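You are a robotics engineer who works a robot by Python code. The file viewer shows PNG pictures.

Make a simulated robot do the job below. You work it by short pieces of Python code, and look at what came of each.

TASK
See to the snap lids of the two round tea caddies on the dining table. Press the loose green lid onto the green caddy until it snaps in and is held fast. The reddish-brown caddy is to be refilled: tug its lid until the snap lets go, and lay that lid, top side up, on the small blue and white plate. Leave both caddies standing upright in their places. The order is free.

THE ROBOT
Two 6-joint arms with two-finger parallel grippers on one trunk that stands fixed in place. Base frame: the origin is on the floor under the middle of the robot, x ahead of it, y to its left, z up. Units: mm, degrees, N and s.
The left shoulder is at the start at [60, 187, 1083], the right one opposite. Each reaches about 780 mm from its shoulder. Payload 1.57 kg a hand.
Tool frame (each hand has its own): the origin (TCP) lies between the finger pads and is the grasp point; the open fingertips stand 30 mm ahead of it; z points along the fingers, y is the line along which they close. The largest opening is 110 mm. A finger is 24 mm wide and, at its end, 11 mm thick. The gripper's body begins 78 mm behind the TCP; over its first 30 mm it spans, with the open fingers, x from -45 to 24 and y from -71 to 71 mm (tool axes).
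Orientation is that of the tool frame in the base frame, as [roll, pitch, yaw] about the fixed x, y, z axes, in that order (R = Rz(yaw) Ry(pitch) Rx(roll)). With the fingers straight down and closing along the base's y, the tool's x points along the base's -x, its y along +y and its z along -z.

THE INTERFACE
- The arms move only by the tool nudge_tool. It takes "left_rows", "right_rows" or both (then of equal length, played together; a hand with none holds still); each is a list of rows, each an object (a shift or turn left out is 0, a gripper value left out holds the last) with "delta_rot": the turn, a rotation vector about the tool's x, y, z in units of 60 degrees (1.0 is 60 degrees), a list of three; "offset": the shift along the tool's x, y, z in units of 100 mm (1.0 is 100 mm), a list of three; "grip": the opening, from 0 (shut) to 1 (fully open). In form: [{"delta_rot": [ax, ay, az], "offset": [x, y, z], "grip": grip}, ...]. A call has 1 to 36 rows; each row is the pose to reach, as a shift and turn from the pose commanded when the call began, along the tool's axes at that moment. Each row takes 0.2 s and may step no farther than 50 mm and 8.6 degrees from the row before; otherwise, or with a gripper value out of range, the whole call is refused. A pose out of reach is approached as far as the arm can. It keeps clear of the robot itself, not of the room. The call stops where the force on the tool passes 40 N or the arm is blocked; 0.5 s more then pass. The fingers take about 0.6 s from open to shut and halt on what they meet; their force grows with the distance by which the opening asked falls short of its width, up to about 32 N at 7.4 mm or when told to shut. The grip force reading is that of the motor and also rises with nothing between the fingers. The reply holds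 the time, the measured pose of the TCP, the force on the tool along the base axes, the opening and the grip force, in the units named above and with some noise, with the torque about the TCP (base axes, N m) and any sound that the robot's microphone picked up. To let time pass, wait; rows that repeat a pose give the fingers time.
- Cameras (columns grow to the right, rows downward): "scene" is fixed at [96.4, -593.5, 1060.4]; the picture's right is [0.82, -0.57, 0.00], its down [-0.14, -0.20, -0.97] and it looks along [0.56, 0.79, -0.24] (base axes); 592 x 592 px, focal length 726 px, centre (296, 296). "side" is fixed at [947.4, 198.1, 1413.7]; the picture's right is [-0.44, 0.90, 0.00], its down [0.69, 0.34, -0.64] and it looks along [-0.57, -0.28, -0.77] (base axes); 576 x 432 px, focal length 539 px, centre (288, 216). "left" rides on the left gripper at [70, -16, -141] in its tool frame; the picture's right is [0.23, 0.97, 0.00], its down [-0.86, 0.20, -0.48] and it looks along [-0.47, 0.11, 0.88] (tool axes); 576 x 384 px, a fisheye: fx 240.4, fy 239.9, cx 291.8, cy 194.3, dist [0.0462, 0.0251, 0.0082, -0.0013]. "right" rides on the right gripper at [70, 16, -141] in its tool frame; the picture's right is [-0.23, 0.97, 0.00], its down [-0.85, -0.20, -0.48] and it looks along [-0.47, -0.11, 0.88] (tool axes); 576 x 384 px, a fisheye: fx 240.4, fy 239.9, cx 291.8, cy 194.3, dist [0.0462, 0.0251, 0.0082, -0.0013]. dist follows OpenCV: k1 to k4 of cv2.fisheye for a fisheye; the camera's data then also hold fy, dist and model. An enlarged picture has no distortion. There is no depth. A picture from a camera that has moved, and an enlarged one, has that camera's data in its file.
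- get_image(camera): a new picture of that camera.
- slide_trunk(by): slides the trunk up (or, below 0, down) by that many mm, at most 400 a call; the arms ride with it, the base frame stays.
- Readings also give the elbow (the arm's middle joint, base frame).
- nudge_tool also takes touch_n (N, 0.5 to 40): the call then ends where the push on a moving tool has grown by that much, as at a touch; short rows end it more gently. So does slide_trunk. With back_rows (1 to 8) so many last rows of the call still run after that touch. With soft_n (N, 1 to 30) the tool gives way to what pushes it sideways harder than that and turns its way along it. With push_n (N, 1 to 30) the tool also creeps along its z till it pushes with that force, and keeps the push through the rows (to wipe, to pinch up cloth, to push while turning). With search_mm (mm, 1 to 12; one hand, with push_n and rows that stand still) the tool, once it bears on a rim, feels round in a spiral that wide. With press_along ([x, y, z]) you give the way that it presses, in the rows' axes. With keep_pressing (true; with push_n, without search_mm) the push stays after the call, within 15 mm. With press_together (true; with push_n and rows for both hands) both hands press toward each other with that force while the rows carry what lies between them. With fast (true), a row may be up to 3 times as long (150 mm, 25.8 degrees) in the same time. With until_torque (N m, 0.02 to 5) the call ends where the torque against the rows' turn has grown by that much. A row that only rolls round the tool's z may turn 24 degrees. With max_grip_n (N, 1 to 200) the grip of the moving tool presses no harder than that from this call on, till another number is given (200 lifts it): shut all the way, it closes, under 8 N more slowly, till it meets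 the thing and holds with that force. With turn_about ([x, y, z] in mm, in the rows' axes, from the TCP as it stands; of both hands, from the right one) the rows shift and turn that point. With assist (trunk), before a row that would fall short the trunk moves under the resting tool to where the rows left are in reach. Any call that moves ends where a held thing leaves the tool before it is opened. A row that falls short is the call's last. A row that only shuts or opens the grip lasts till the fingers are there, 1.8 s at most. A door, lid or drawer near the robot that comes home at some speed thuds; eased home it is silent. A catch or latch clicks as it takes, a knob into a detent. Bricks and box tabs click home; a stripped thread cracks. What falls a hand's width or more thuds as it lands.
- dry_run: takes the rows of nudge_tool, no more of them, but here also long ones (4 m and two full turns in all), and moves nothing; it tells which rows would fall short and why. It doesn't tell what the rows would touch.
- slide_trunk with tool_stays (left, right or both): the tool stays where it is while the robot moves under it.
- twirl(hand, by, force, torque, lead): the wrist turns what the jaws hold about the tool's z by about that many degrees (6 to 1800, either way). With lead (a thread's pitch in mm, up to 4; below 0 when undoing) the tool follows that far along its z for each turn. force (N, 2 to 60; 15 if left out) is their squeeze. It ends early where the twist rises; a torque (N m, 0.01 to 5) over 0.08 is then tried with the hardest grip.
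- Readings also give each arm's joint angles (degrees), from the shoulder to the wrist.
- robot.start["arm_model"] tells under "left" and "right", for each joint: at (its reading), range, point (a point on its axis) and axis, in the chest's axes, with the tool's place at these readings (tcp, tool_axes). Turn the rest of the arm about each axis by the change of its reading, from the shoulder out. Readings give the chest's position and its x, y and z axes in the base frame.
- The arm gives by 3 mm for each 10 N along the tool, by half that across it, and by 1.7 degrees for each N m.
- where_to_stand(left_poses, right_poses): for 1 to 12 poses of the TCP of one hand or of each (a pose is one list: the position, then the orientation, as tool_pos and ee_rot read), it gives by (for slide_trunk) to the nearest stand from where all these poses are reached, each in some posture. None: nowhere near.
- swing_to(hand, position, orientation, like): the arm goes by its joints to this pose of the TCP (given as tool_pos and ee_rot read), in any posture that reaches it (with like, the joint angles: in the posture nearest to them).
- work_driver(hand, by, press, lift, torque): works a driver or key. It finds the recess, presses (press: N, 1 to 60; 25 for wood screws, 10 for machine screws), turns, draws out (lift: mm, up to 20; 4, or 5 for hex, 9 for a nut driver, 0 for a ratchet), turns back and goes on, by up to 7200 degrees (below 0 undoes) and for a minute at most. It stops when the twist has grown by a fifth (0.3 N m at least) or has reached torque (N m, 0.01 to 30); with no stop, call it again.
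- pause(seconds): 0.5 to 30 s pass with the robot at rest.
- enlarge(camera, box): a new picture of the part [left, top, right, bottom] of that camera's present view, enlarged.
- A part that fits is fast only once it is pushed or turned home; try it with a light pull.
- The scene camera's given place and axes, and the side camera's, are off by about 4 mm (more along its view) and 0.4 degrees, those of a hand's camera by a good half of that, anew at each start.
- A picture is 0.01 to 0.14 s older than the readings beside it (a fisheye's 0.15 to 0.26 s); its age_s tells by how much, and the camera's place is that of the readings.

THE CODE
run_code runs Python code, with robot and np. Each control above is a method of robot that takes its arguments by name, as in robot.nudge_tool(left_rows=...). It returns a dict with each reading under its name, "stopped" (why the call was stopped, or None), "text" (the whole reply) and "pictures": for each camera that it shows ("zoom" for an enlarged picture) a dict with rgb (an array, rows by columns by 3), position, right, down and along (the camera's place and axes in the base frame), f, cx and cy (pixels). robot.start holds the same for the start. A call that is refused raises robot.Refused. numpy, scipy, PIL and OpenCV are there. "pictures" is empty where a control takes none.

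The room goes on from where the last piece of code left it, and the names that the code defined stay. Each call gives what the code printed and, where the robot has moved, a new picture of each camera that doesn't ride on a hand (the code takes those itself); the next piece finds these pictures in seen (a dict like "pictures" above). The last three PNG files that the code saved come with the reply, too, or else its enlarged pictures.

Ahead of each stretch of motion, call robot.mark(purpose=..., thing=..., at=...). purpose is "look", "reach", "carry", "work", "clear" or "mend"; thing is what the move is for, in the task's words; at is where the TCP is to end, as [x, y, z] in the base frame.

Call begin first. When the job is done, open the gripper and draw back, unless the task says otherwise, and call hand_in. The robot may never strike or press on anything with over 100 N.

Request:
begin()

```text
The code runs in /workdir/runs/start0.
t: 0.0
left_tool_pos: [422.6, 167.8, 980.5]
left_ee_rot: [-180.0, 0.0, 180.0]
left_wrist_force: [-0.2, -0.3, 0.8]
left_wrist_torque: [-0.03, -0.02, 0.03]
left_finger_gap: 110.0
left_grip_force: 0.0
left_joint angles: [-3.0, 21.3, 0.0, 102.6, 0.1, 56.1, 3.0]
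left_elbow: [194.2, 179.0, 1338.1]
right_tool_pos: [412.6, -212.3, 982.6]
right_ee_rot: [-179.9, 0.0, 180.0]
right_wrist_force: [0.4, 0.1, -0.4]
right_wrist_torque: [0.01, 0.0, -0.04]
right_finger_gap: 110.1
right_grip_force: 0.1
right_joint angles: [4.0, 19.4, 0.0, 105.1, 0.0, 55.5, -4.0]
right_elbow: [185.6, -195.9, 1343.0]
trunk travel left (down, up): [-611.0, 379.0]
chest position: [1.6, 0.4, 1083.7]
chest axes: [[1.0, 0.0, -0.0012], [0.0, 1.0, 0.0001], [0.0012, -0.0001, 1.0]]
at 0 s; pictures: scene, side
```

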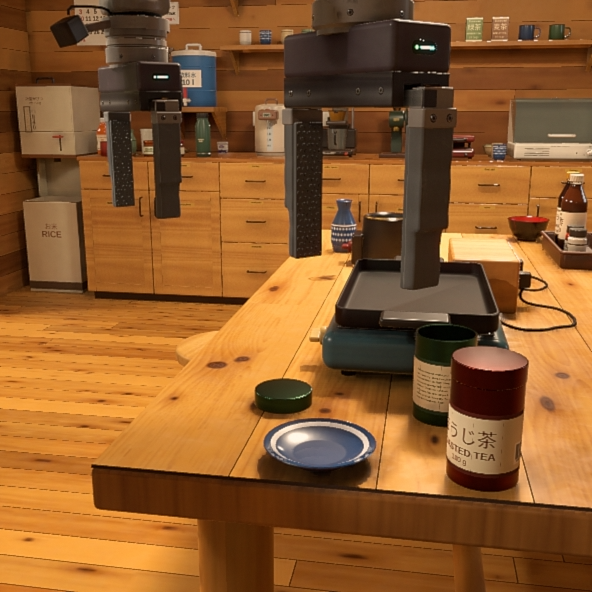

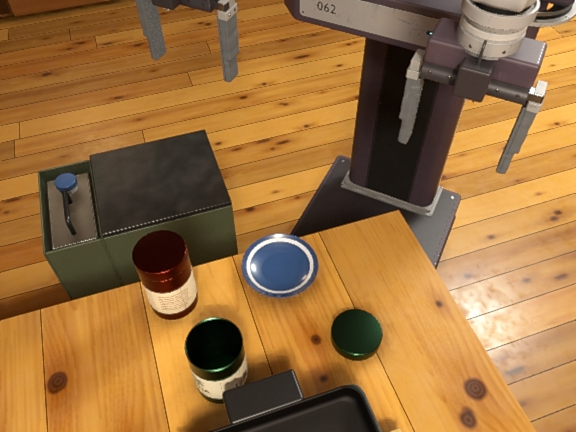

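```python
from PIL import Image
import cv2
print(robot.start.keys())
print(robot.start['arm_model'])
for k,p in robot.start['pictures'].items():
    print(k,{a:b for a,b in p.items() if a!='rgb'})
def save(p,n): Image.fromarray(np.asarray(p['rgb']).astype(np.uint8)).save(n)
z1=robot.enlarge(camera='scene',box=[390,300,560,510])['pictures']['zoom']; save(z1,'z1.png')
z2=robot.enlarge(camera='scene',box=[240,350,390,500])['pictures']['zoom']; save(z2,'z2.png')
z3=robot.enlarge(camera='side',box=[110,210,400,420])['pictures']['zoom']; save(z3,'z3.png')
for p in (z1,z2,z3): print(p['rgb'].shape,{a:b for a,b in p.items() if a!='rgb'})
```

```text
dict_keys(['stopped', 'text', 't', 'left_tool_pos', 'left_ee_rot', 'left_wrist_force', 'left_wrist_torque', 'left_finger_gap', 'left_grip_force', 'left_joint angles', 'left_elbow', 'right_tool_pos', 'right_ee_rot', 'right_wrist_force', 'right_wrist_torque', 'right_finger_gap', 'right_grip_force', 'right_joint angles', 'right_elbow', 'trunk travel left (down, up)', 'chest position', 'chest axes', 'pictures', 'arm_model'])
{'left': {'at': [-3.05, 21.3, 0.0, 102.6, 0.05, 56.07, 2.99], 'range': [[-129.0, 129.0], [-18.0, 155.0], [0.0, 0.0], [2.0, 147.0], [-164.0, 164.0], [-55.0, 115.0], [-172.0, 172.0]], 'point': [[58.8, 187.5, -99.6], [58.7, 187.5, 0.4], [89.7, 185.9, 80.3], [193.0, 180.4, 254.6], [278.3, 175.8, 237.6], [420.1, 168.3, 142.4], [420.2, 168.2, 72.4]], 'axis': [[-0.0012, 0.0001, 1.0], [0.0532, 0.9986, -0.0001], [0.0, 0.0, 0.0], [0.0532, 0.9986, -0.0001], [-0.8295, 0.0442, 0.5567], [0.0526, 0.9986, -0.0008], [-0.0017, 0.0009, 1.0]], 'slides': [False, False, False, False, False, False, False], 'tcp': [420.5, 168.0, -100.6], 'tool_axes': [[-1.0, 0.0005, -0.0017], [0.0005, 1.0, -0.0009], [0.0017, -0.0009, -1.0]]}, 'right': {'at':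 [4.0, 19.38, 0.0, 105.07, 0.0, 55.53, -4.0], 'range': [[-129.0, 129.0], [-18.0, 155.0], [0.0, 0.0], [2.0, 147.0], [-164.0, 164.0], [-55.0, 115.0], [-172.0, 172.0]], 'point': [[58.8, -187.3, -99.6], [58.7, -187.2, 0.4], [87.0, -189.2, 81.3], [184.4, -196.0, 259.0], [269.4, -202.0, 241.1], [410.1, -211.8, 144.6], [410.2, -211.9, 74.6]], 'axis': [[0.0012, -0.0001, -1.0], [0.0698, 0.9976, 0.0], [0.0, 0.0, 0.0], [0.0698, 0.9976, 0.0], [0.8233, -0.0577, -0.5647], [0.0698, 0.9976, -0.0001], [0.0015, -0.0002, -1.0]], 'slides': [False, False, False, False, False, False, False], 'tcp': [410.4, -211.9, -98.4], 'tool_axes': [[-1.0, 0.0, -0.0015], [0.0, 1.0, -0.0002], [0.0015, -0.0002, -1.0]]}}
scene {'position': array([  96.4, -593.5, 1060.4]), 'right': array([ 0.8186, -0.5744,  0.    ]), 'down': array([-0.1383, -0.1971, -0.9706]), 'along': array([ 0.5575,  0.7945, -0.2408]), 'f': 725.8, 'cx': 296.0, 'cy': 296.0, 'age_s': 0.125}
right {'position': array([ 343.8, -196.1, 1124.1]), 'right': array([ 2.265e-01,  9.740e-01, -5.000e-04]), 'down': array([ 0.8558, -0.1987,  0.4777]), 'along': array([ 0.4652, -0.1086, -0.8785]), 'f': 240.4, 'cx': 291.8, 'cy': 194.3, 'fy': 239.9, 'dist': array([ 0.0462,  0.0251,  0.0082, -0.0013]), 'model': 'fisheye', 'age_s': 0.232}
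left {'position': array([ 351.5,  150.3, 1122.3]), 'right': array([-2.272e-01,  9.739e-01, -2.000e-04]), 'down': array([0.8556, 0.1996, 0.4777]), 'along': array([ 0.4652,  0.1083, -0.8786]), 'f': 240.4, 'cx': 291.8, 'cy': 194.3, 'fy': 239.9, 'dist': array([ 0.0462,  0.0251,  0.0082, -0.0013]), 'model': 'fisheye', 'age_s': 0.216}
side {'position': array([ 947.4,  198.1, 1413.7]), 'right': array([-0.4378,  0.8991,  0.    ]), 'down': array([ 0.6915,  0.3367, -0.6391]), 'along': array([-0.5746, -0.2798, -0.7691]), 'f': 539.1, 'cx': 288.0, 'cy': 216.0, 'age_s': 0.101}
(592, 592, 3) {'position': array([  96.4, -593.5, 1060.4]), 'right': array([ 0.8186, -0.5744,  0.    ]), 'down': array([-0.1383, -0.1971, -0.9706]), 'along': array([ 0.5575,  0.7945, -0.2408]), 'f': 2046.1, 'cx': -208.6, 'cy': -11.3, 'age_s': 0.125}
(592, 592, 3) {'position': array([  96.4, -593.5, 1060.4]), 'right': array([ 0.8186, -0.5744,  0.    ]), 'down': array([-0.1383, -0.1971, -0.9706]), 'along': array([ 0.5575,  0.7945, -0.2408]), 'f': 2864.6, 'cx': 221.0, 'cy': -213.1, 'age_s': 0.125}
(432, 576, 3) {'position': array([ 947.4,  198.1, 1413.7]), 'right': array([-0.4378,  0.8991,  0.    ]), 'down': array([ 0.6915,  0.3367, -0.6391]), 'along': array([-0.5746, -0.2798, -0.7691]), 'f': 1070.8, 'cx': 353.5, 'cy': 19.4, 'age_s': 0.101}
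at 0 s; pictures: z1.png, z2.png, z3.png
```

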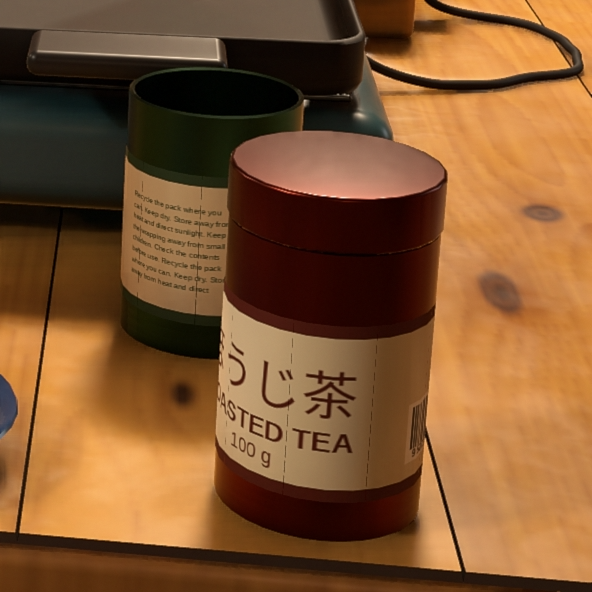

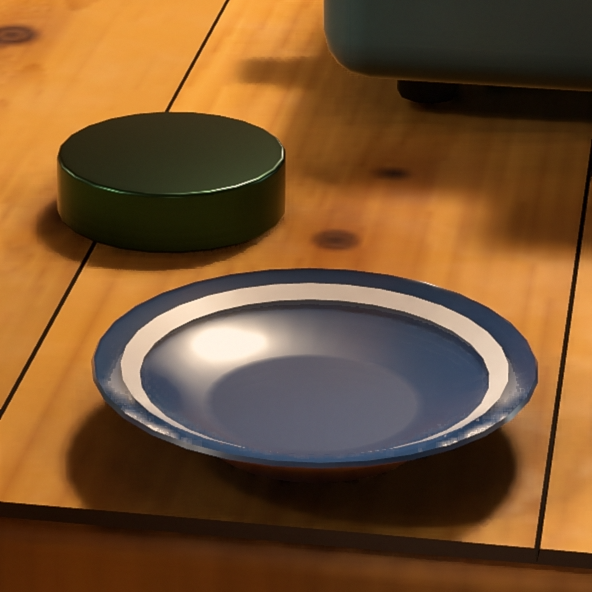

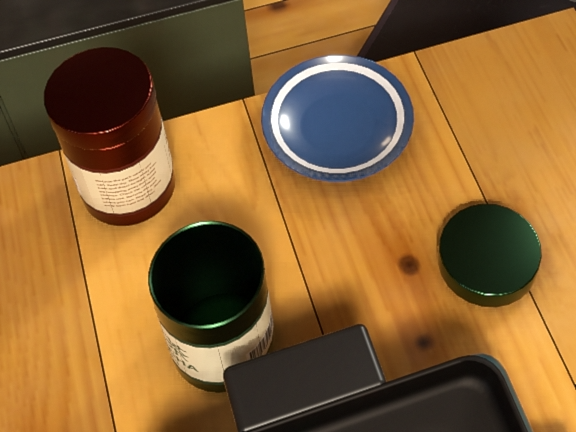

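```python
L0=robot.get_image(camera='left')['pictures']['left']; R0=robot.get_image(camera='right')['pictures']['right']
def up(p,n,s=2):
    im=Image.fromarray(np.asarray(p['rgb']).astype(np.uint8)); im.resize((im.width*s,im.height*s),Image.LANCZOS).save(n)
up(L0,'L0.png'); up(R0,'R0.png')
```

```text
at 0 s; pictures: L0.png, R0.png
```

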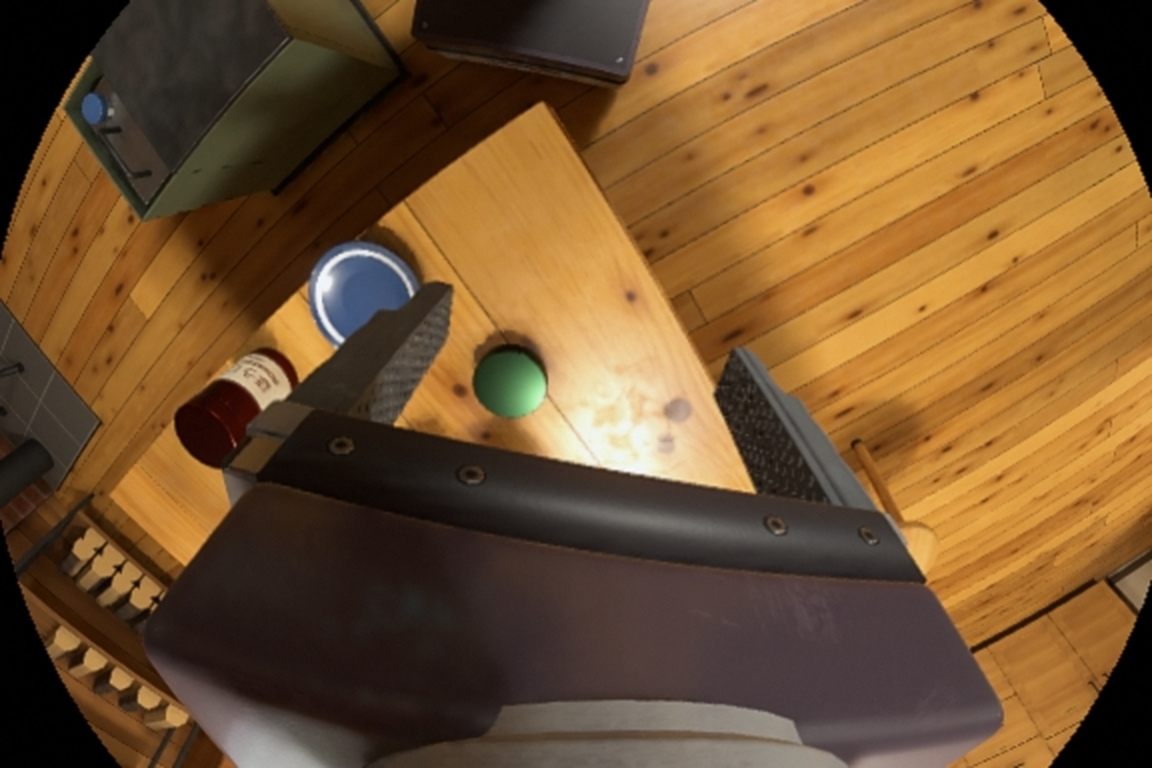

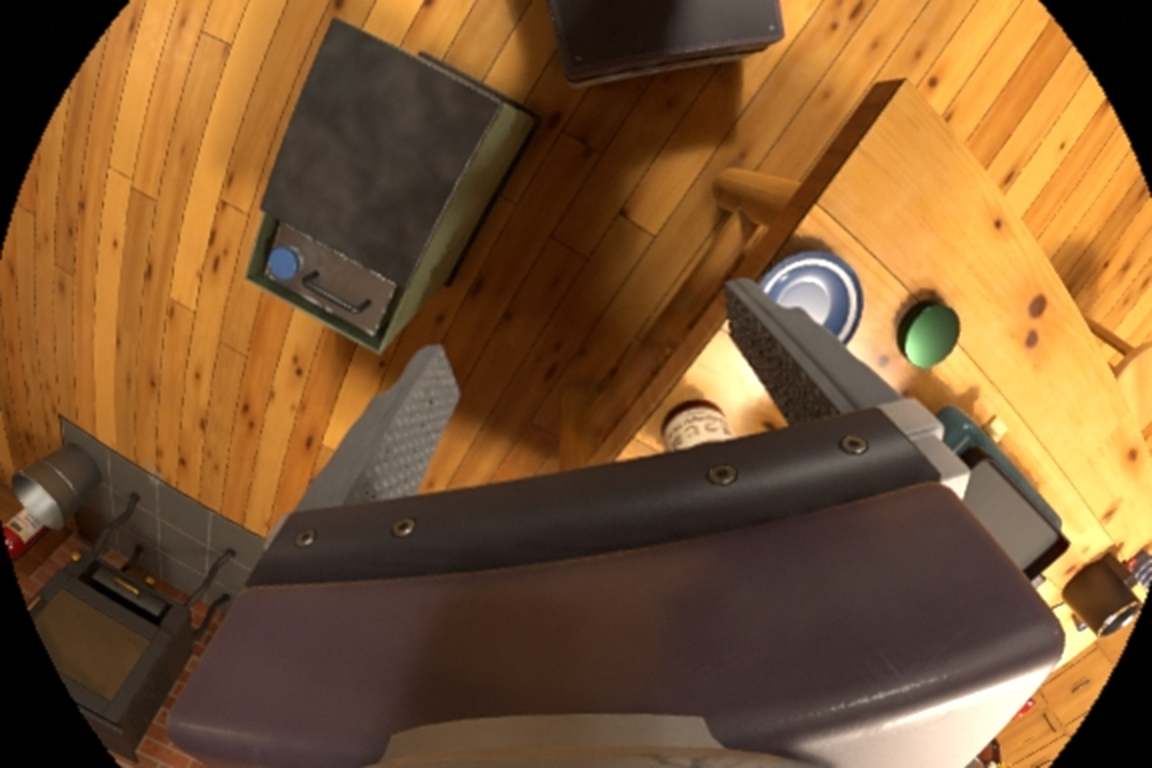

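```python
s1=robot.enlarge(camera='side',box=[100,220,240,325])['pictures']['zoom']; up(s1,'s1.png')
s2=robot.enlarge(camera='side',box=[150,305,290,410])['pictures']['zoom']; up(s2,'s2.png')
s3=robot.enlarge(camera='side',box=[230,225,420,367])['pictures']['zoom']; up(s3,'s3.png')
for p in (s1,s2,s3): print(p['rgb'].shape,{a:b for a,b in p.items() if a in('f','cx','cy')})
def ray(p,u,v):
    if p.get('model')=='fisheye':
        K=np.array([[p['f'],0,p['cx']],[0,p['fy'],p['cy']],[0,0,1]])
        x,y=cv2.fisheye.undistortPoints(np.array([[[u,v]]],float),K,np.array(p['dist']))[0,0]
    else:
        x,y=(u-p['cx'])/p['f'],(v-p['cy'])/p['f']
    d=x*np.array(p['right'])+y*np.array(p['down'])+np.array(p['along'])
    return np.array(p['position']),d/np.linalg.norm(d)
def proj(p,P):
    P=np.atleast_2d(P)-np.array(p['position'])
    c=np.stack([P@p['right'],P@p['down'],P@p['along']],1)
    if p.get('model')=='fisheye':
        r=np.hypot(c[:,0],c[:,1]); th=np.arctan2(r,c[:,2]); k=p['dist']
        td=th*(1+k[0]*th**2+k[1]*th**4+k[2]*th**6+k[3]*th**8)
        return np.stack([p['f']*td*c[:,0]/r+p['cx'],p['fy']*td*c[:,1]/r+p['cy']],1)
    return np.stack([p['f']*c[:,0]/c[:,2]+p['cx'],p['f']*c[:,1]/c[:,2]+p['cy']],1)
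def tri(rs):
    A=np.zeros((3,3));b=np.zeros(3)
    for o,d in rs:
        M=np.eye(3)-np.outer(d,d);A+=M;b+=M@o
    x=np.linalg.solve(A,b)
    return x,[round(float(np.linalg.norm(np.cross(x-o,d))),1) for o,d in rs]
def onz(p,u,v,z):
    o,d=ray(p,u,v);return o+d*(z-o[2])/d[2]
print('red top',tri([ray(z1,338,163),ray(z3,100,90),ray(L0,205/2,432/2)]))
print('green top',tri([ray(z1,216,93),ray(z3,207,274)]))
print('lid top',tri([ray(z2,171,153),ray(z3,490,249),ray(L0,255,192),ray(R0,932/2,335/2)]))
print('plate',tri([ray(z2,315,362),ray(z3,337,117)]))
S=robot.start['pictures']
print('corner',tri([ray(S['scene'],92,464),ray(S['side'],399,210),ray(L0,543/2,101/2),ray(R0,904/2,79/2)]))
print('knot',tri([ray(z2,336,239),ray(z3,408,264),ray(L0,460/2,391/2),ray(R0,884/2,359/2)]))
```

```text
(432, 576, 3) {'f': 2218.1, 'cx': 773.5, 'cy': -16.5}
(432, 576, 3) {'f': 2218.1, 'cx': 567.8, 'cy': -366.2}
(432, 576, 3) {'f': 1634.4, 'cx': 175.8, 'cy': -26.5}
red top (array([ 639.20301815, -144.29479424,  824.11719383]), [6.8, 1.0, 6.3])
green top (array([718.92814903, -15.48654054, 808.9164499 ]), [2.3, 2.3])
lid top (array([578.90907199, 127.35599425, 720.3126201 ]), [4.3, 0.6, 4.3, 2.4])
plate (array([526.96443055, -22.15616968, 722.98576981]), [1.2, 1.2])
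corner (array([322.61017713, 106.44154195, 701.90029665]), [1.1, 2.5, 3.0, 4.0])
knot (array([607.05247942,  77.24618107, 702.47219545]), [4.0, 1.4, 3.4, 1.8])
at 0 s; pictures: s1.png, s2.png, s3.png
```

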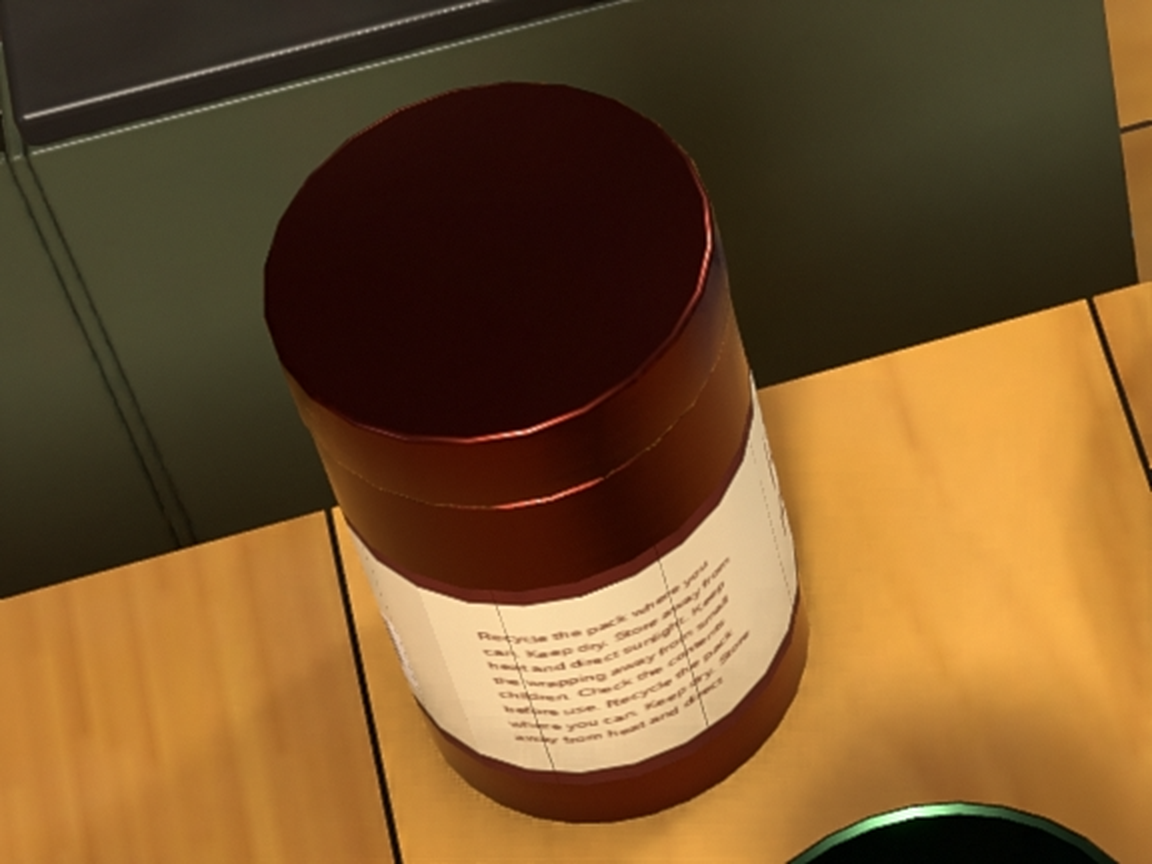

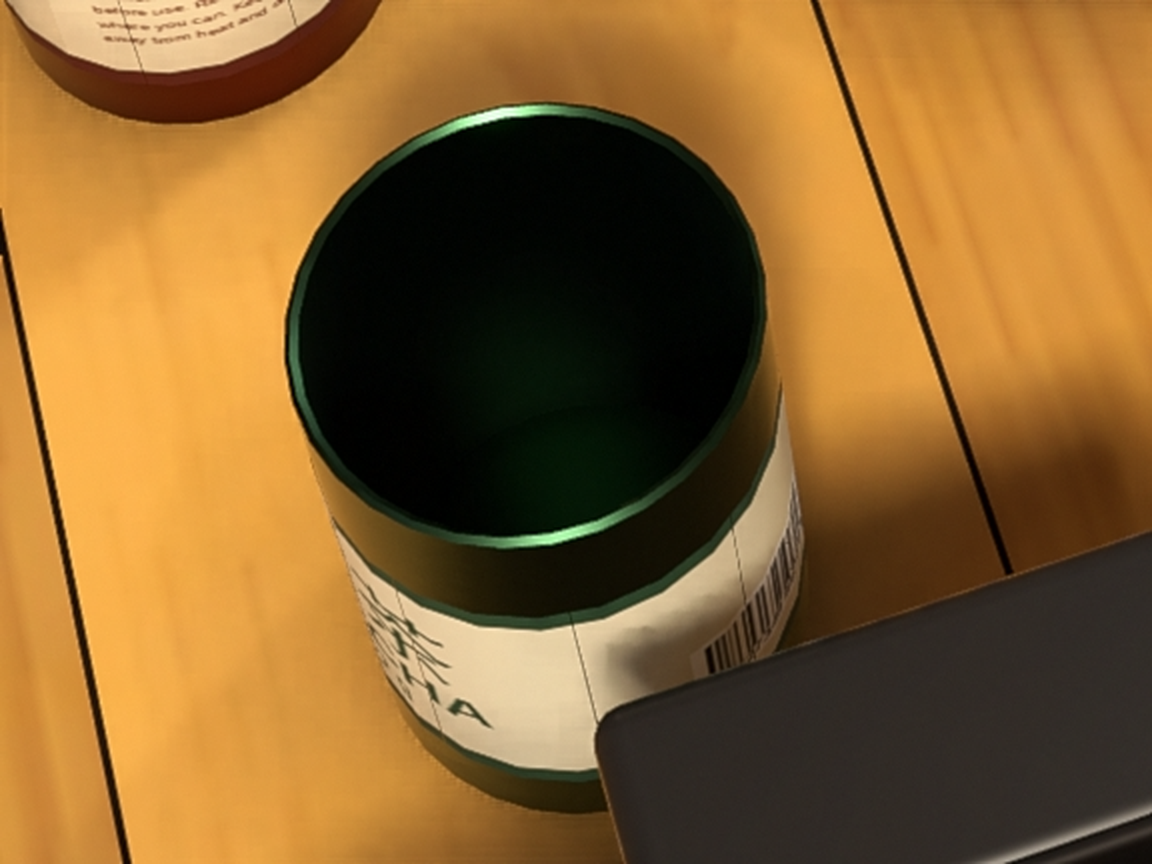

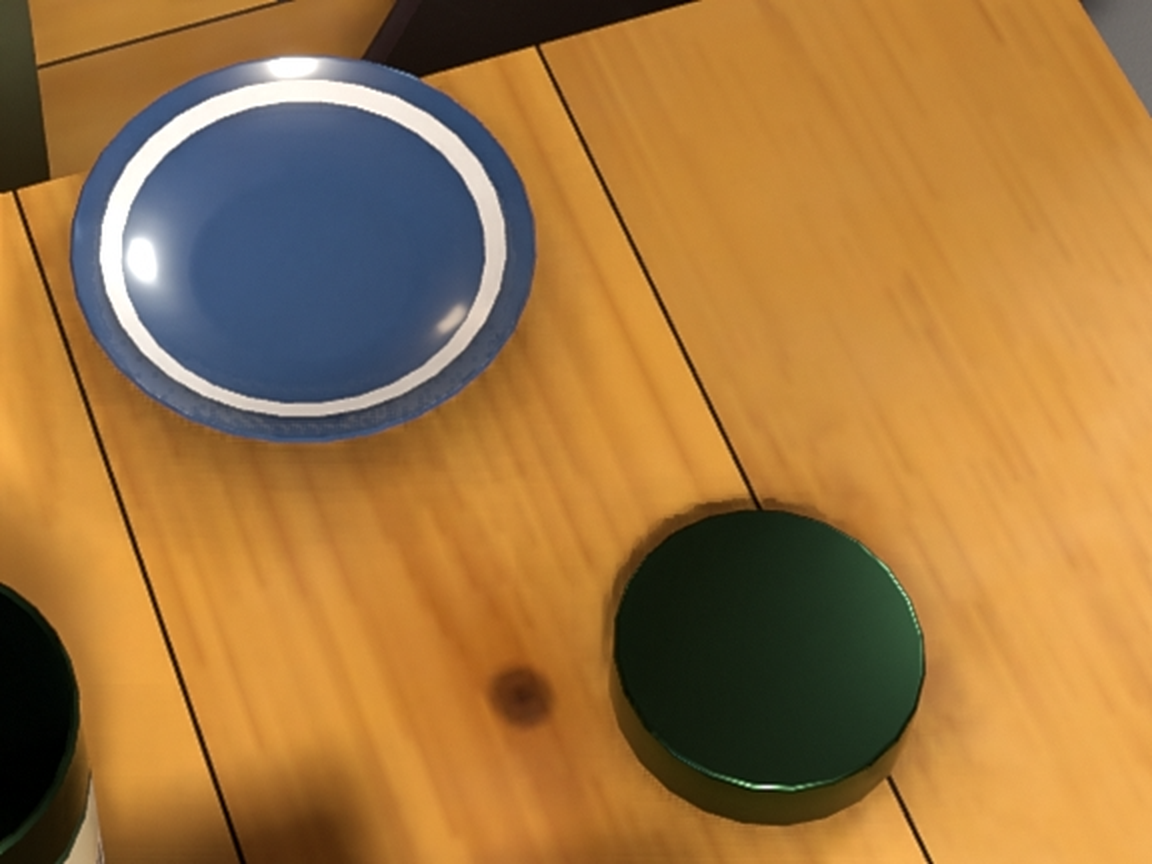

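```python
c1=robot.enlarge(camera='scene',box=[400,305,540,445])['pictures']['zoom']; up(c1,'c1.png')
c2=robot.enlarge(camera='scene',box=[270,190,470,390])['pictures']['zoom']; up(c2,'c2.png')
c3=robot.enlarge(camera='left',box=[70,100,300,253])['pictures']['zoom']; up(c3,'c3.png')
for p in (c1,c2,c3): print(p['rgb'].shape,{a:b for a,b in p.items() if a!='rgb'})
```

```text
(592, 592, 3) {'position': array([  96.4, -593.5, 1060.4]), 'right': array([ 0.8186, -0.5744,  0.    ]), 'down': array([-0.1383, -0.1971, -0.9706]), 'along': array([ 0.5575,  0.7945, -0.2408]), 'f': 3069.2, 'cx': -439.8, 'cy': -38.1, 'age_s': 0.125}
(592, 592, 3) {'position': array([  96.4, -593.5, 1060.4]), 'right': array([ 0.8186, -0.5744,  0.    ]), 'down': array([-0.1383, -0.1971, -0.9706]), 'along': array([ 0.5575,  0.7945, -0.2408]), 'f': 2148.4, 'cx': 77.0, 'cy': 313.8, 'age_s': 0.125}
(576, 576, 3) {'position': array([ 351.5,  150.3, 1122.3]), 'right': array([-2.272e-01,  9.739e-01, -2.000e-04]), 'down': array([0.8556, 0.1996, 0.4777]), 'along': array([ 0.4652,  0.1083, -0.8786]), 'f': 443.6, 'cx': 559.9, 'cy': 335.2, 'age_s': 0.216}
at 0 s; pictures: c1.png, c2.png, c3.png
```

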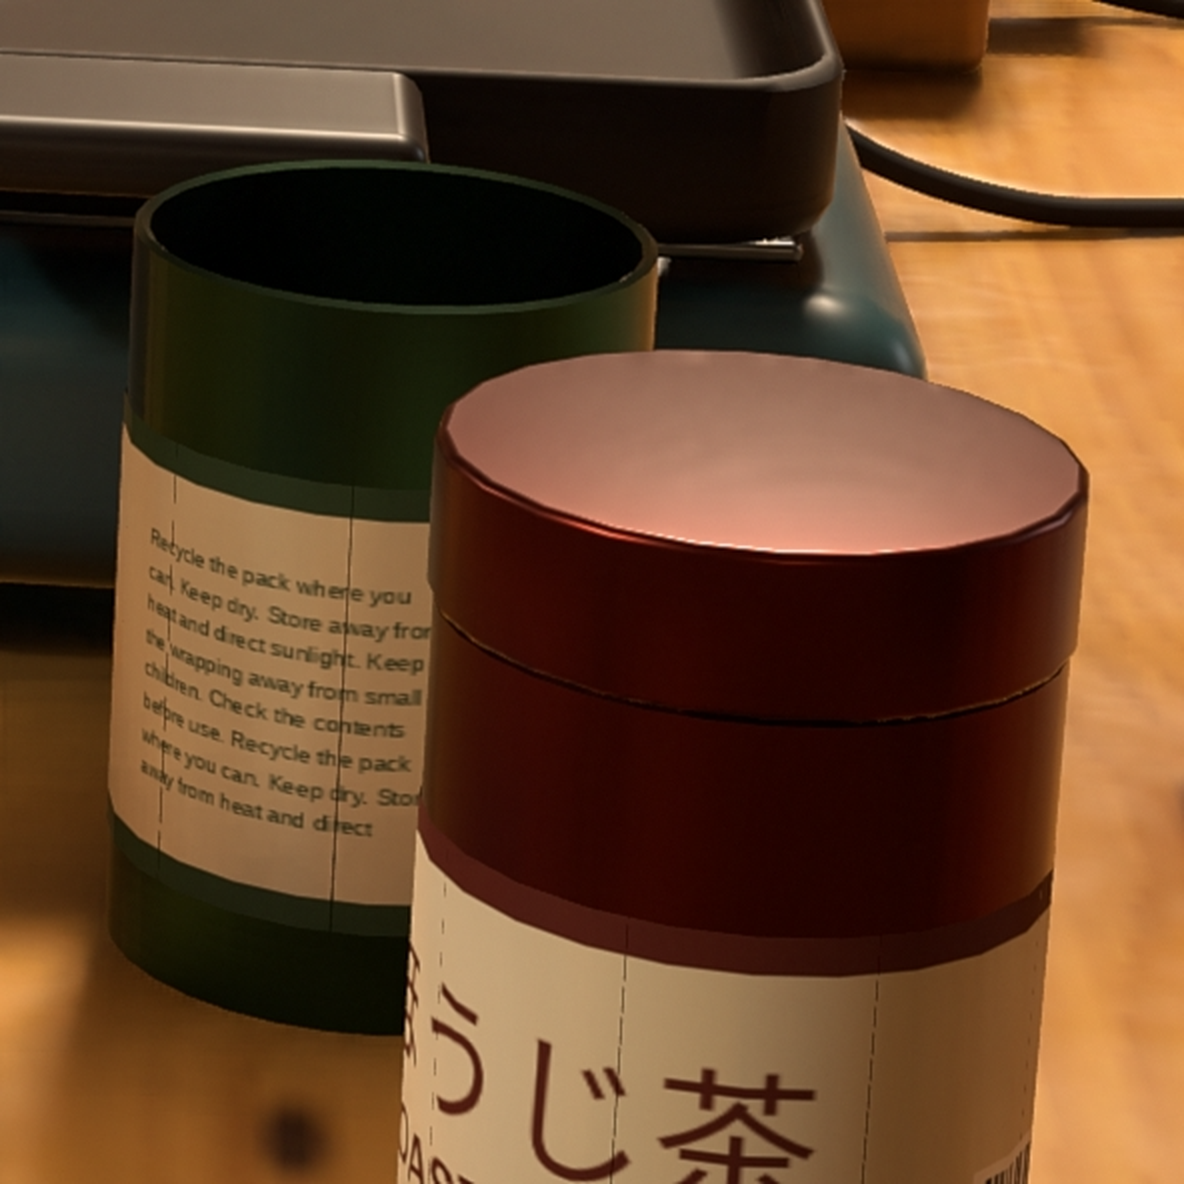

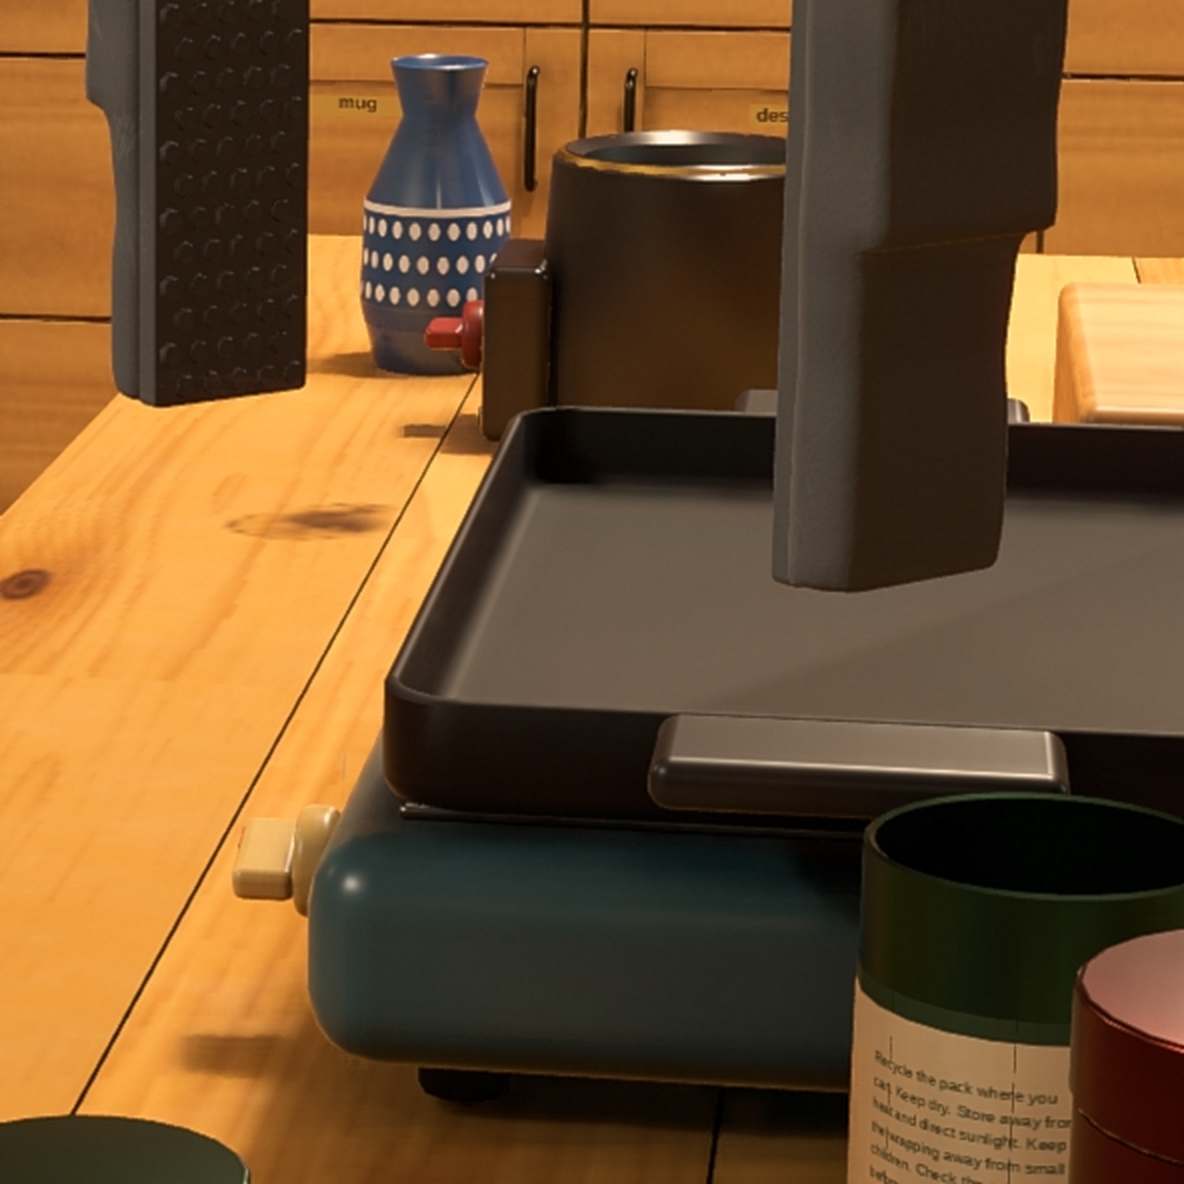

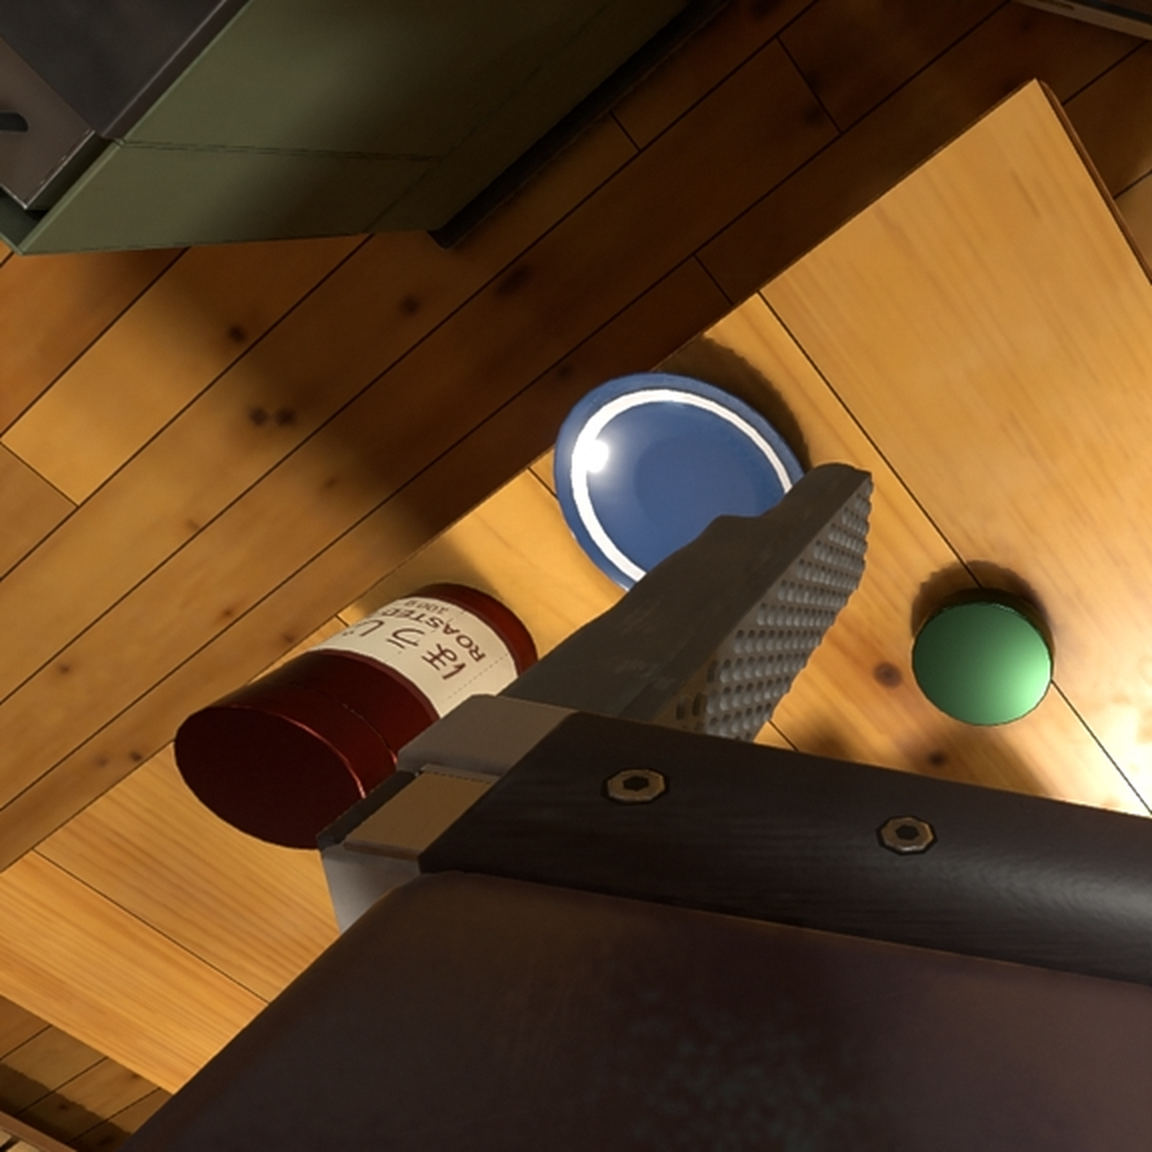

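```python
from scipy.optimize import least_squares
from scipy.spatial.transform import Rotation as Rot
h=lambda L:[(u/2,v/2) for u,v in L]
CIRC=[ # name, camname, pic, pts
('rt','scene',c1,h([(438,435),(700,350),(900,372),(1030,418),(1087,470),(550,360),(485,383),(600,530),(760,556),(900,558),(1030,533)])),
('rt','side',s1,h([(515,82),(400,110),(300,190),(264,290),(300,387),(380,432),(470,442),(580,414),(680,327),(714,230),(680,145),(600,95)])),
('rt','left',c3,h([(174,748),(190,712),(235,703),(300,722),(350,765),(200,800),(250,835),(300,848)])),
('rb','scene',z1,[(215,487),(240,517),(290,537),(340,541),(390,533),(418,513)]),
('rb','side',s1,h([(450,768),(520,812),(590,823),(680,806),(760,750),(803,680)])),
('rb','left',c3,h([(440,583),(490,594),(525,625),(537,655)])),
('rl','scene',c1,h([(440,612),(540,680),(700,714),(880,721),(1000,703),(1070,660)])),
('rl','side',s1,h([(340,465),(420,500),(510,507),(600,480),(690,410)])),
('gt','scene',c1,h([(135,222),(180,182),(260,164),(350,160),(480,170),(600,204),(657,250),(620,288),(530,308),(430,313),(300,302),(190,272)])),
('gt','side',s2,h([(540,102),(440,125),(340,200),(286,340),(320,455),(420,530),(520,548),(620,522),(720,435),(767,295),(735,195),(640,120)])),
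('gb','scene',c1,h([(108,930),(150,980),(250,1018),(380,1035)])),
('gb','side',s2,h([(420,742),(490,795),(580,813)])),
('lt','scene',z2,[(58,158),(90,124),(170,112),(250,124),(285,155),(250,182),(170,194),(95,184)]),
('lt','side',s3,h([(765,510),(680,535),(625,595),(616,650),(650,735),(720,780),(780,788),(860,765),(915,700),(924,650),(895,580),(830,525)])),
('lt','left',c3,h([(912,662),(935,618),(982,601),(1030,620),(1052,665),(1030,710),(982,725),(935,708)])),
('lb','scene',z2,[(58,210),(95,241),(170,251),(250,238),(284,210)]),
('lb','side',s3,h([(620,728),(680,798),(770,825),(850,805),(900,755)])),
('pl','scene',z2,[(92,368),(130,312),(220,277),(315,268),(420,280),(500,315),(538,372),(500,425),(420,455),(320,466),(220,455),(130,418)]),
('pl','side',s3,h([(300,56),(180,90),(95,175),(71,255),(110,360),(200,422),(300,442),(420,412),(505,330),(536,240),(500,140),(410,75)])),
('pl','left',c3,h([(555,460),(580,400),(650,373),(730,392),(790,450),(570,525),(610,578)])),
]
PTS={'corner':[('scene',S['scene'],(92,464.5)),('side',S['side'],(399.5,210.5)),('left',c3,(1036/2,79/2)),('right',R0,(904/2,79/2))],
's1':[('side',s3,(269,22.5)),('left',c3,(759/2,291/2))],
's2':[('side',s3,(7.5,95)),('left',c3,(265,233.5)),('scene',z2,(537,549))],
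's3':[('side',s1,(164.5,255)),('left',c3,(169,307.5)),('scene',z1,(462,571))],
'knot':[('scene',z2,(336,239)),('side',s3,(260.5,348)),('left',c3,(443.5,337.5)),('right',R0,(442,179.5))]}
rp=np.array(robot.start['right_tool_pos'])
KNOWN=[('scene',c2,(155/2,406/2),rp+[-12,55,-30]),('scene',c2,(305/2,387/2),rp+[12,55,-30]),('scene',c2,(773/2,580/2),rp+[-12,-55,-30])]
CAMS=['scene','side','left','right']
def corr(p,c):
    q=dict(p); A=np.stack([p['right'],p['down'],p['along']],1)
    B=A@Rot.from_rotvec(np.radians(c[3:])).as_matrix()
    q['position']=np.array(p['position'])+A@c[:3]; q['right'],q['down'],q['along']=B.T
    return q
G0=dict(zt=702,rx=639,ry=-144,rzt=824,rzl=804,rr=37,rrb=36,gx=719,gy=-15,gz=809,gr=37,lx=579,ly=127,lz=720,lr=37,px=527,py=-22,pz=723,pr=60)
def circ(n,g):
    return {'rt':(g['rx'],g['ry'],g['rzt'],g['rr']),'rl':(g['rx'],g['ry'],g['rzl'],g['rr']),'rb':(g['rx'],g['ry'],g['zt'],g['rrb']),
    'gt':(g['gx'],g['gy'],g['gz'],g['gr']),'gb':(g['gx'],g['gy'],g['zt'],g['gr']),'lt':(g['lx'],g['ly'],g['lz'],g['lr']),'lb':(g['lx'],g['ly'],g['zt'],g['lr']),'pl':(g['px'],g['py'],g['pz'],g['pr'])}[n]
TH=np.linspace(0,2*np.pi,181)
def cpts(c): return np.stack([c[0]+c[3]*np.cos(TH),c[1]+c[3]*np.sin(TH),c[2]+0*TH],1)
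def cdist(uv,pts):
    a=uv[:-1];b=uv[1:];d=b-a;out=[]
    for p in np.array(pts):
        t=np.clip(((p-a)*d).sum(1)/(d*d).sum(1),0,1);e=p-(a+t[:,None]*d);i=np.argmin((e*e).sum(1))
        out.append(np.linalg.norm(e[i])*np.sign(d[i,0]*e[i,1]-d[i,1]*e[i,0]))
    return np.array(out)
def solve():
    keys=list(G0);pk=list(PTS)
    x0=np.r_[[G0[k] for k in keys],np.zeros(24),np.concatenate([onz(PTS[k][0][1],*PTS[k][0][2],702)[:2] for k in pk])]
    def res(x,verbose=False):
        g=dict(zip(keys,x));C=dict(zip(CAMS,x[len(keys):len(keys)+24].reshape(4,6)));P=x[len(keys)+24:].reshape(-1,2);r=[]
        for n,cn,p,pts in CIRC:
            q=corr(p,C[cn]);c=circ(n,g);dist=abs((np.array(c[:3])-q['position'])@q['along'])
            e=cdist(proj(q,cpts(c)),pts)*dist/p['f'];r+=list(e/0.6)
            if verbose: print(n,cn,np.round(np.sqrt((e**2).mean()),2),end='; ')
        for k,xy in zip(pk,P):
            for cn,p,uv in PTS[k]:
                q=corr(p,C[cn]);X=np.r_[xy,g['zt']];dist=np.linalg.norm(X-q['position'])
                e=(proj(q,X)[0]-uv);sig=np.hypot(0.6,0.4*p['f']/dist);r+=list(e/sig)
                if verbose: print(k,cn,np.round(e,1),end='; ')
        for cn,p,uv,X in KNOWN:
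            q=corr(p,C[cn]);e=(proj(q,X)[0]-uv)*np.linalg.norm(X-q['position'])/p['f'];r+=list(e/1.2)
            if verbose: print('known',np.round(e,1),end='; ')
        for cn in CAMS:
            s=1 if cn in('scene','side') else .6
            r+=list(C[cn]/(s*np.array([2.5,2.5,4,.25,.25,.25])))
        return np.array(r)
    o=least_squares(res,x0,loss='soft_l1',f_scale=2);res(o.x,True)
    sd=np.sqrt(np.diag(np.linalg.inv(o.jac.T@o.jac)))
    g=dict(zip(keys,o.x));C=dict(zip(CAMS,o.x[len(keys):len(keys)+24].reshape(4,6)))
    print();print({k:(round(float(g[k]),1),round(float(s),1)) for k,s in zip(keys,sd)});print({k:np.round(v,2) for k,v in C.items()})
    return g,C
g,C=solve()
```

```text
rt scene 0.16; rt side 0.24; rt left 0.35; rb scene 0.34; rb side 0.23; rb left 0.4; rl scene 0.21; rl side 0.21; gt scene 0.13; gt side 0.21; gb scene 0.44; gb side 0.14; lt scene 0.3; lt side 0.53; lt left 0.69; lb scene 0.46; lb side 0.18; pl scene 0.26; pl side 0.7; pl left 0.37; corner scene [-0.2 -0.4]; corner side [-1.  -0.2]; corner left [0.  0.3]; corner right [ 0.4 -0.6]; s1 side [-0.2  0.4]; s1 left [ 0.1 -0.3]; s2 side [-0.1  0.4]; s2 left [-0.4 -0.2]; s2 scene [-0.5 -0.7]; s3 side [0.8 0.4]; s3 left [-0.4 -0.2]; s3 scene [ 0.5 -0.3]; knot scene [-0.3 -0.1]; knot side [-0.2  0.1]; knot left [ 0.3 -0.3]; knot right [-0.7  0.5]; known [ 0.3 -0. ]; known [ 0.8 -0.3]; known [-1.  -0.3]; 
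{'zt': (697.6, 1.4), 'rx': (641.2, 1.3), 'ry': (-144.1, 1.4), 'rzt': (822.9, 1.0), 'rzl': (803.6, 1.1), 'rr': (36.5, 0.2), 'rrb': (35.9, 0.3), 'gx': (717.6, 1.4), 'gy': (-15.1, 1.3), 'gz': (802.7, 1.1), 'gr': (36.0, 0.2), 'lx': (580.3, 1.2), 'ly': (128.1, 1.4), 'lz': (716.9, 1.3), 'lr': (36.1, 0.2), 'px': (525.8, 1.2), 'py': (-21.4, 1.3), 'pz': (718.1, 1.3), 'pr': (59.6, 0.3)}
{'scene': array([-1.4 ,  0.16,  6.72, -0.43, -0.06,  0.01]), 'side': array([ 1.72, -0.01, -1.08, -0.27, -0.13,  0.07]), 'left': array([-0.85,  1.01, -0.28,  0.12, -0.15, -0.1 ]), 'right': array([-0.66, -0.01, -1.65,  0.05, -0.04,  0.03])}
at 0 s; pictures: none, as the robot has not moved
```

```python
d1=robot.enlarge(camera='scene',box=[235,350,335,450])['pictures']['zoom']
im=np.asarray(d1['rgb']).astype(float); Image.fromarray((255*(im/255)**0.6).astype(np.uint8)).resize((1184,1184),Image.LANCZOS).save('d1.png')
d2=robot.enlarge(camera='right',box=[430,135,500,200])['pictures']['zoom']
im=np.asarray(d2['rgb']).astype(float); Image.fromarray((255*(im/255)**0.6).astype(np.uint8)).resize((1152,1152),Image.LANCZOS).save('d2.png')
d3=robot.enlarge(camera='left',box=[220,155,290,225])['pictures']['zoom']
im=np.asarray(d3['rgb']).astype(float); Image.fromarray((255*(im/255)**0.6).astype(np.uint8)).resize((1152,1152),Image.LANCZOS).save('d3.png')
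sc=lambda p:corr(p,C['scene']); sd_=lambda p:corr(p,C['side'])
print('handle',tri([ray(sc(c2),1060/2,780/2),ray(sd_(z3),225,370)]),tri([ray(sc(c2),655/2,760/2),ray(sd_(z3),364,324)]))
print('griddle corner',tri([ray(sc(c2),400/2,697/2),ray(sd_(z3),497,360)]))
for n,(p,uv) in {'corner':(S['side'],(399.5,210.5)),'s1':(s3,(269,22.5)),'s2':(s3,(7.5,95)),'s3':(s1,(164.5,255))}.items(): print(n,onz(sd_(p),*uv,g['zt']))
print('heater',tri([ray(sd_(S['side']),205,130),ray(corr(R0,C['right']),502/2,100/2)]),tri([ray(sd_(S['side']),66,180),ray(corr(R0,C['right']),284/2,263/2)]))
```

```text
handle (array([764.76120601,  25.19358487, 798.4990041 ]), [0.0, 0.0]) (array([703.63882663,  86.3274121 , 798.67146076]), [0.1, 0.1])
griddle corner (array([691.45782023, 164.762612  , 798.08554155]), [2.9, 2.9])
corner [322.07962644 108.37050988 697.61016209]
s1 [426.71969167   1.53860421 697.61016209]
s2 [ 532.71992603 -104.54578231  697.61016209]
s3 [ 639.09154431 -210.30923514  697.61016209]
heater (array([ 303.29315242, -267.94431134,  724.74212919]), [22.1, 22.1]) (array([ 372.56133123, -686.15946646,  454.79533191]), [0.3, 0.3])
at 0 s; pictures: d1.png, d2.png, d3.png
```

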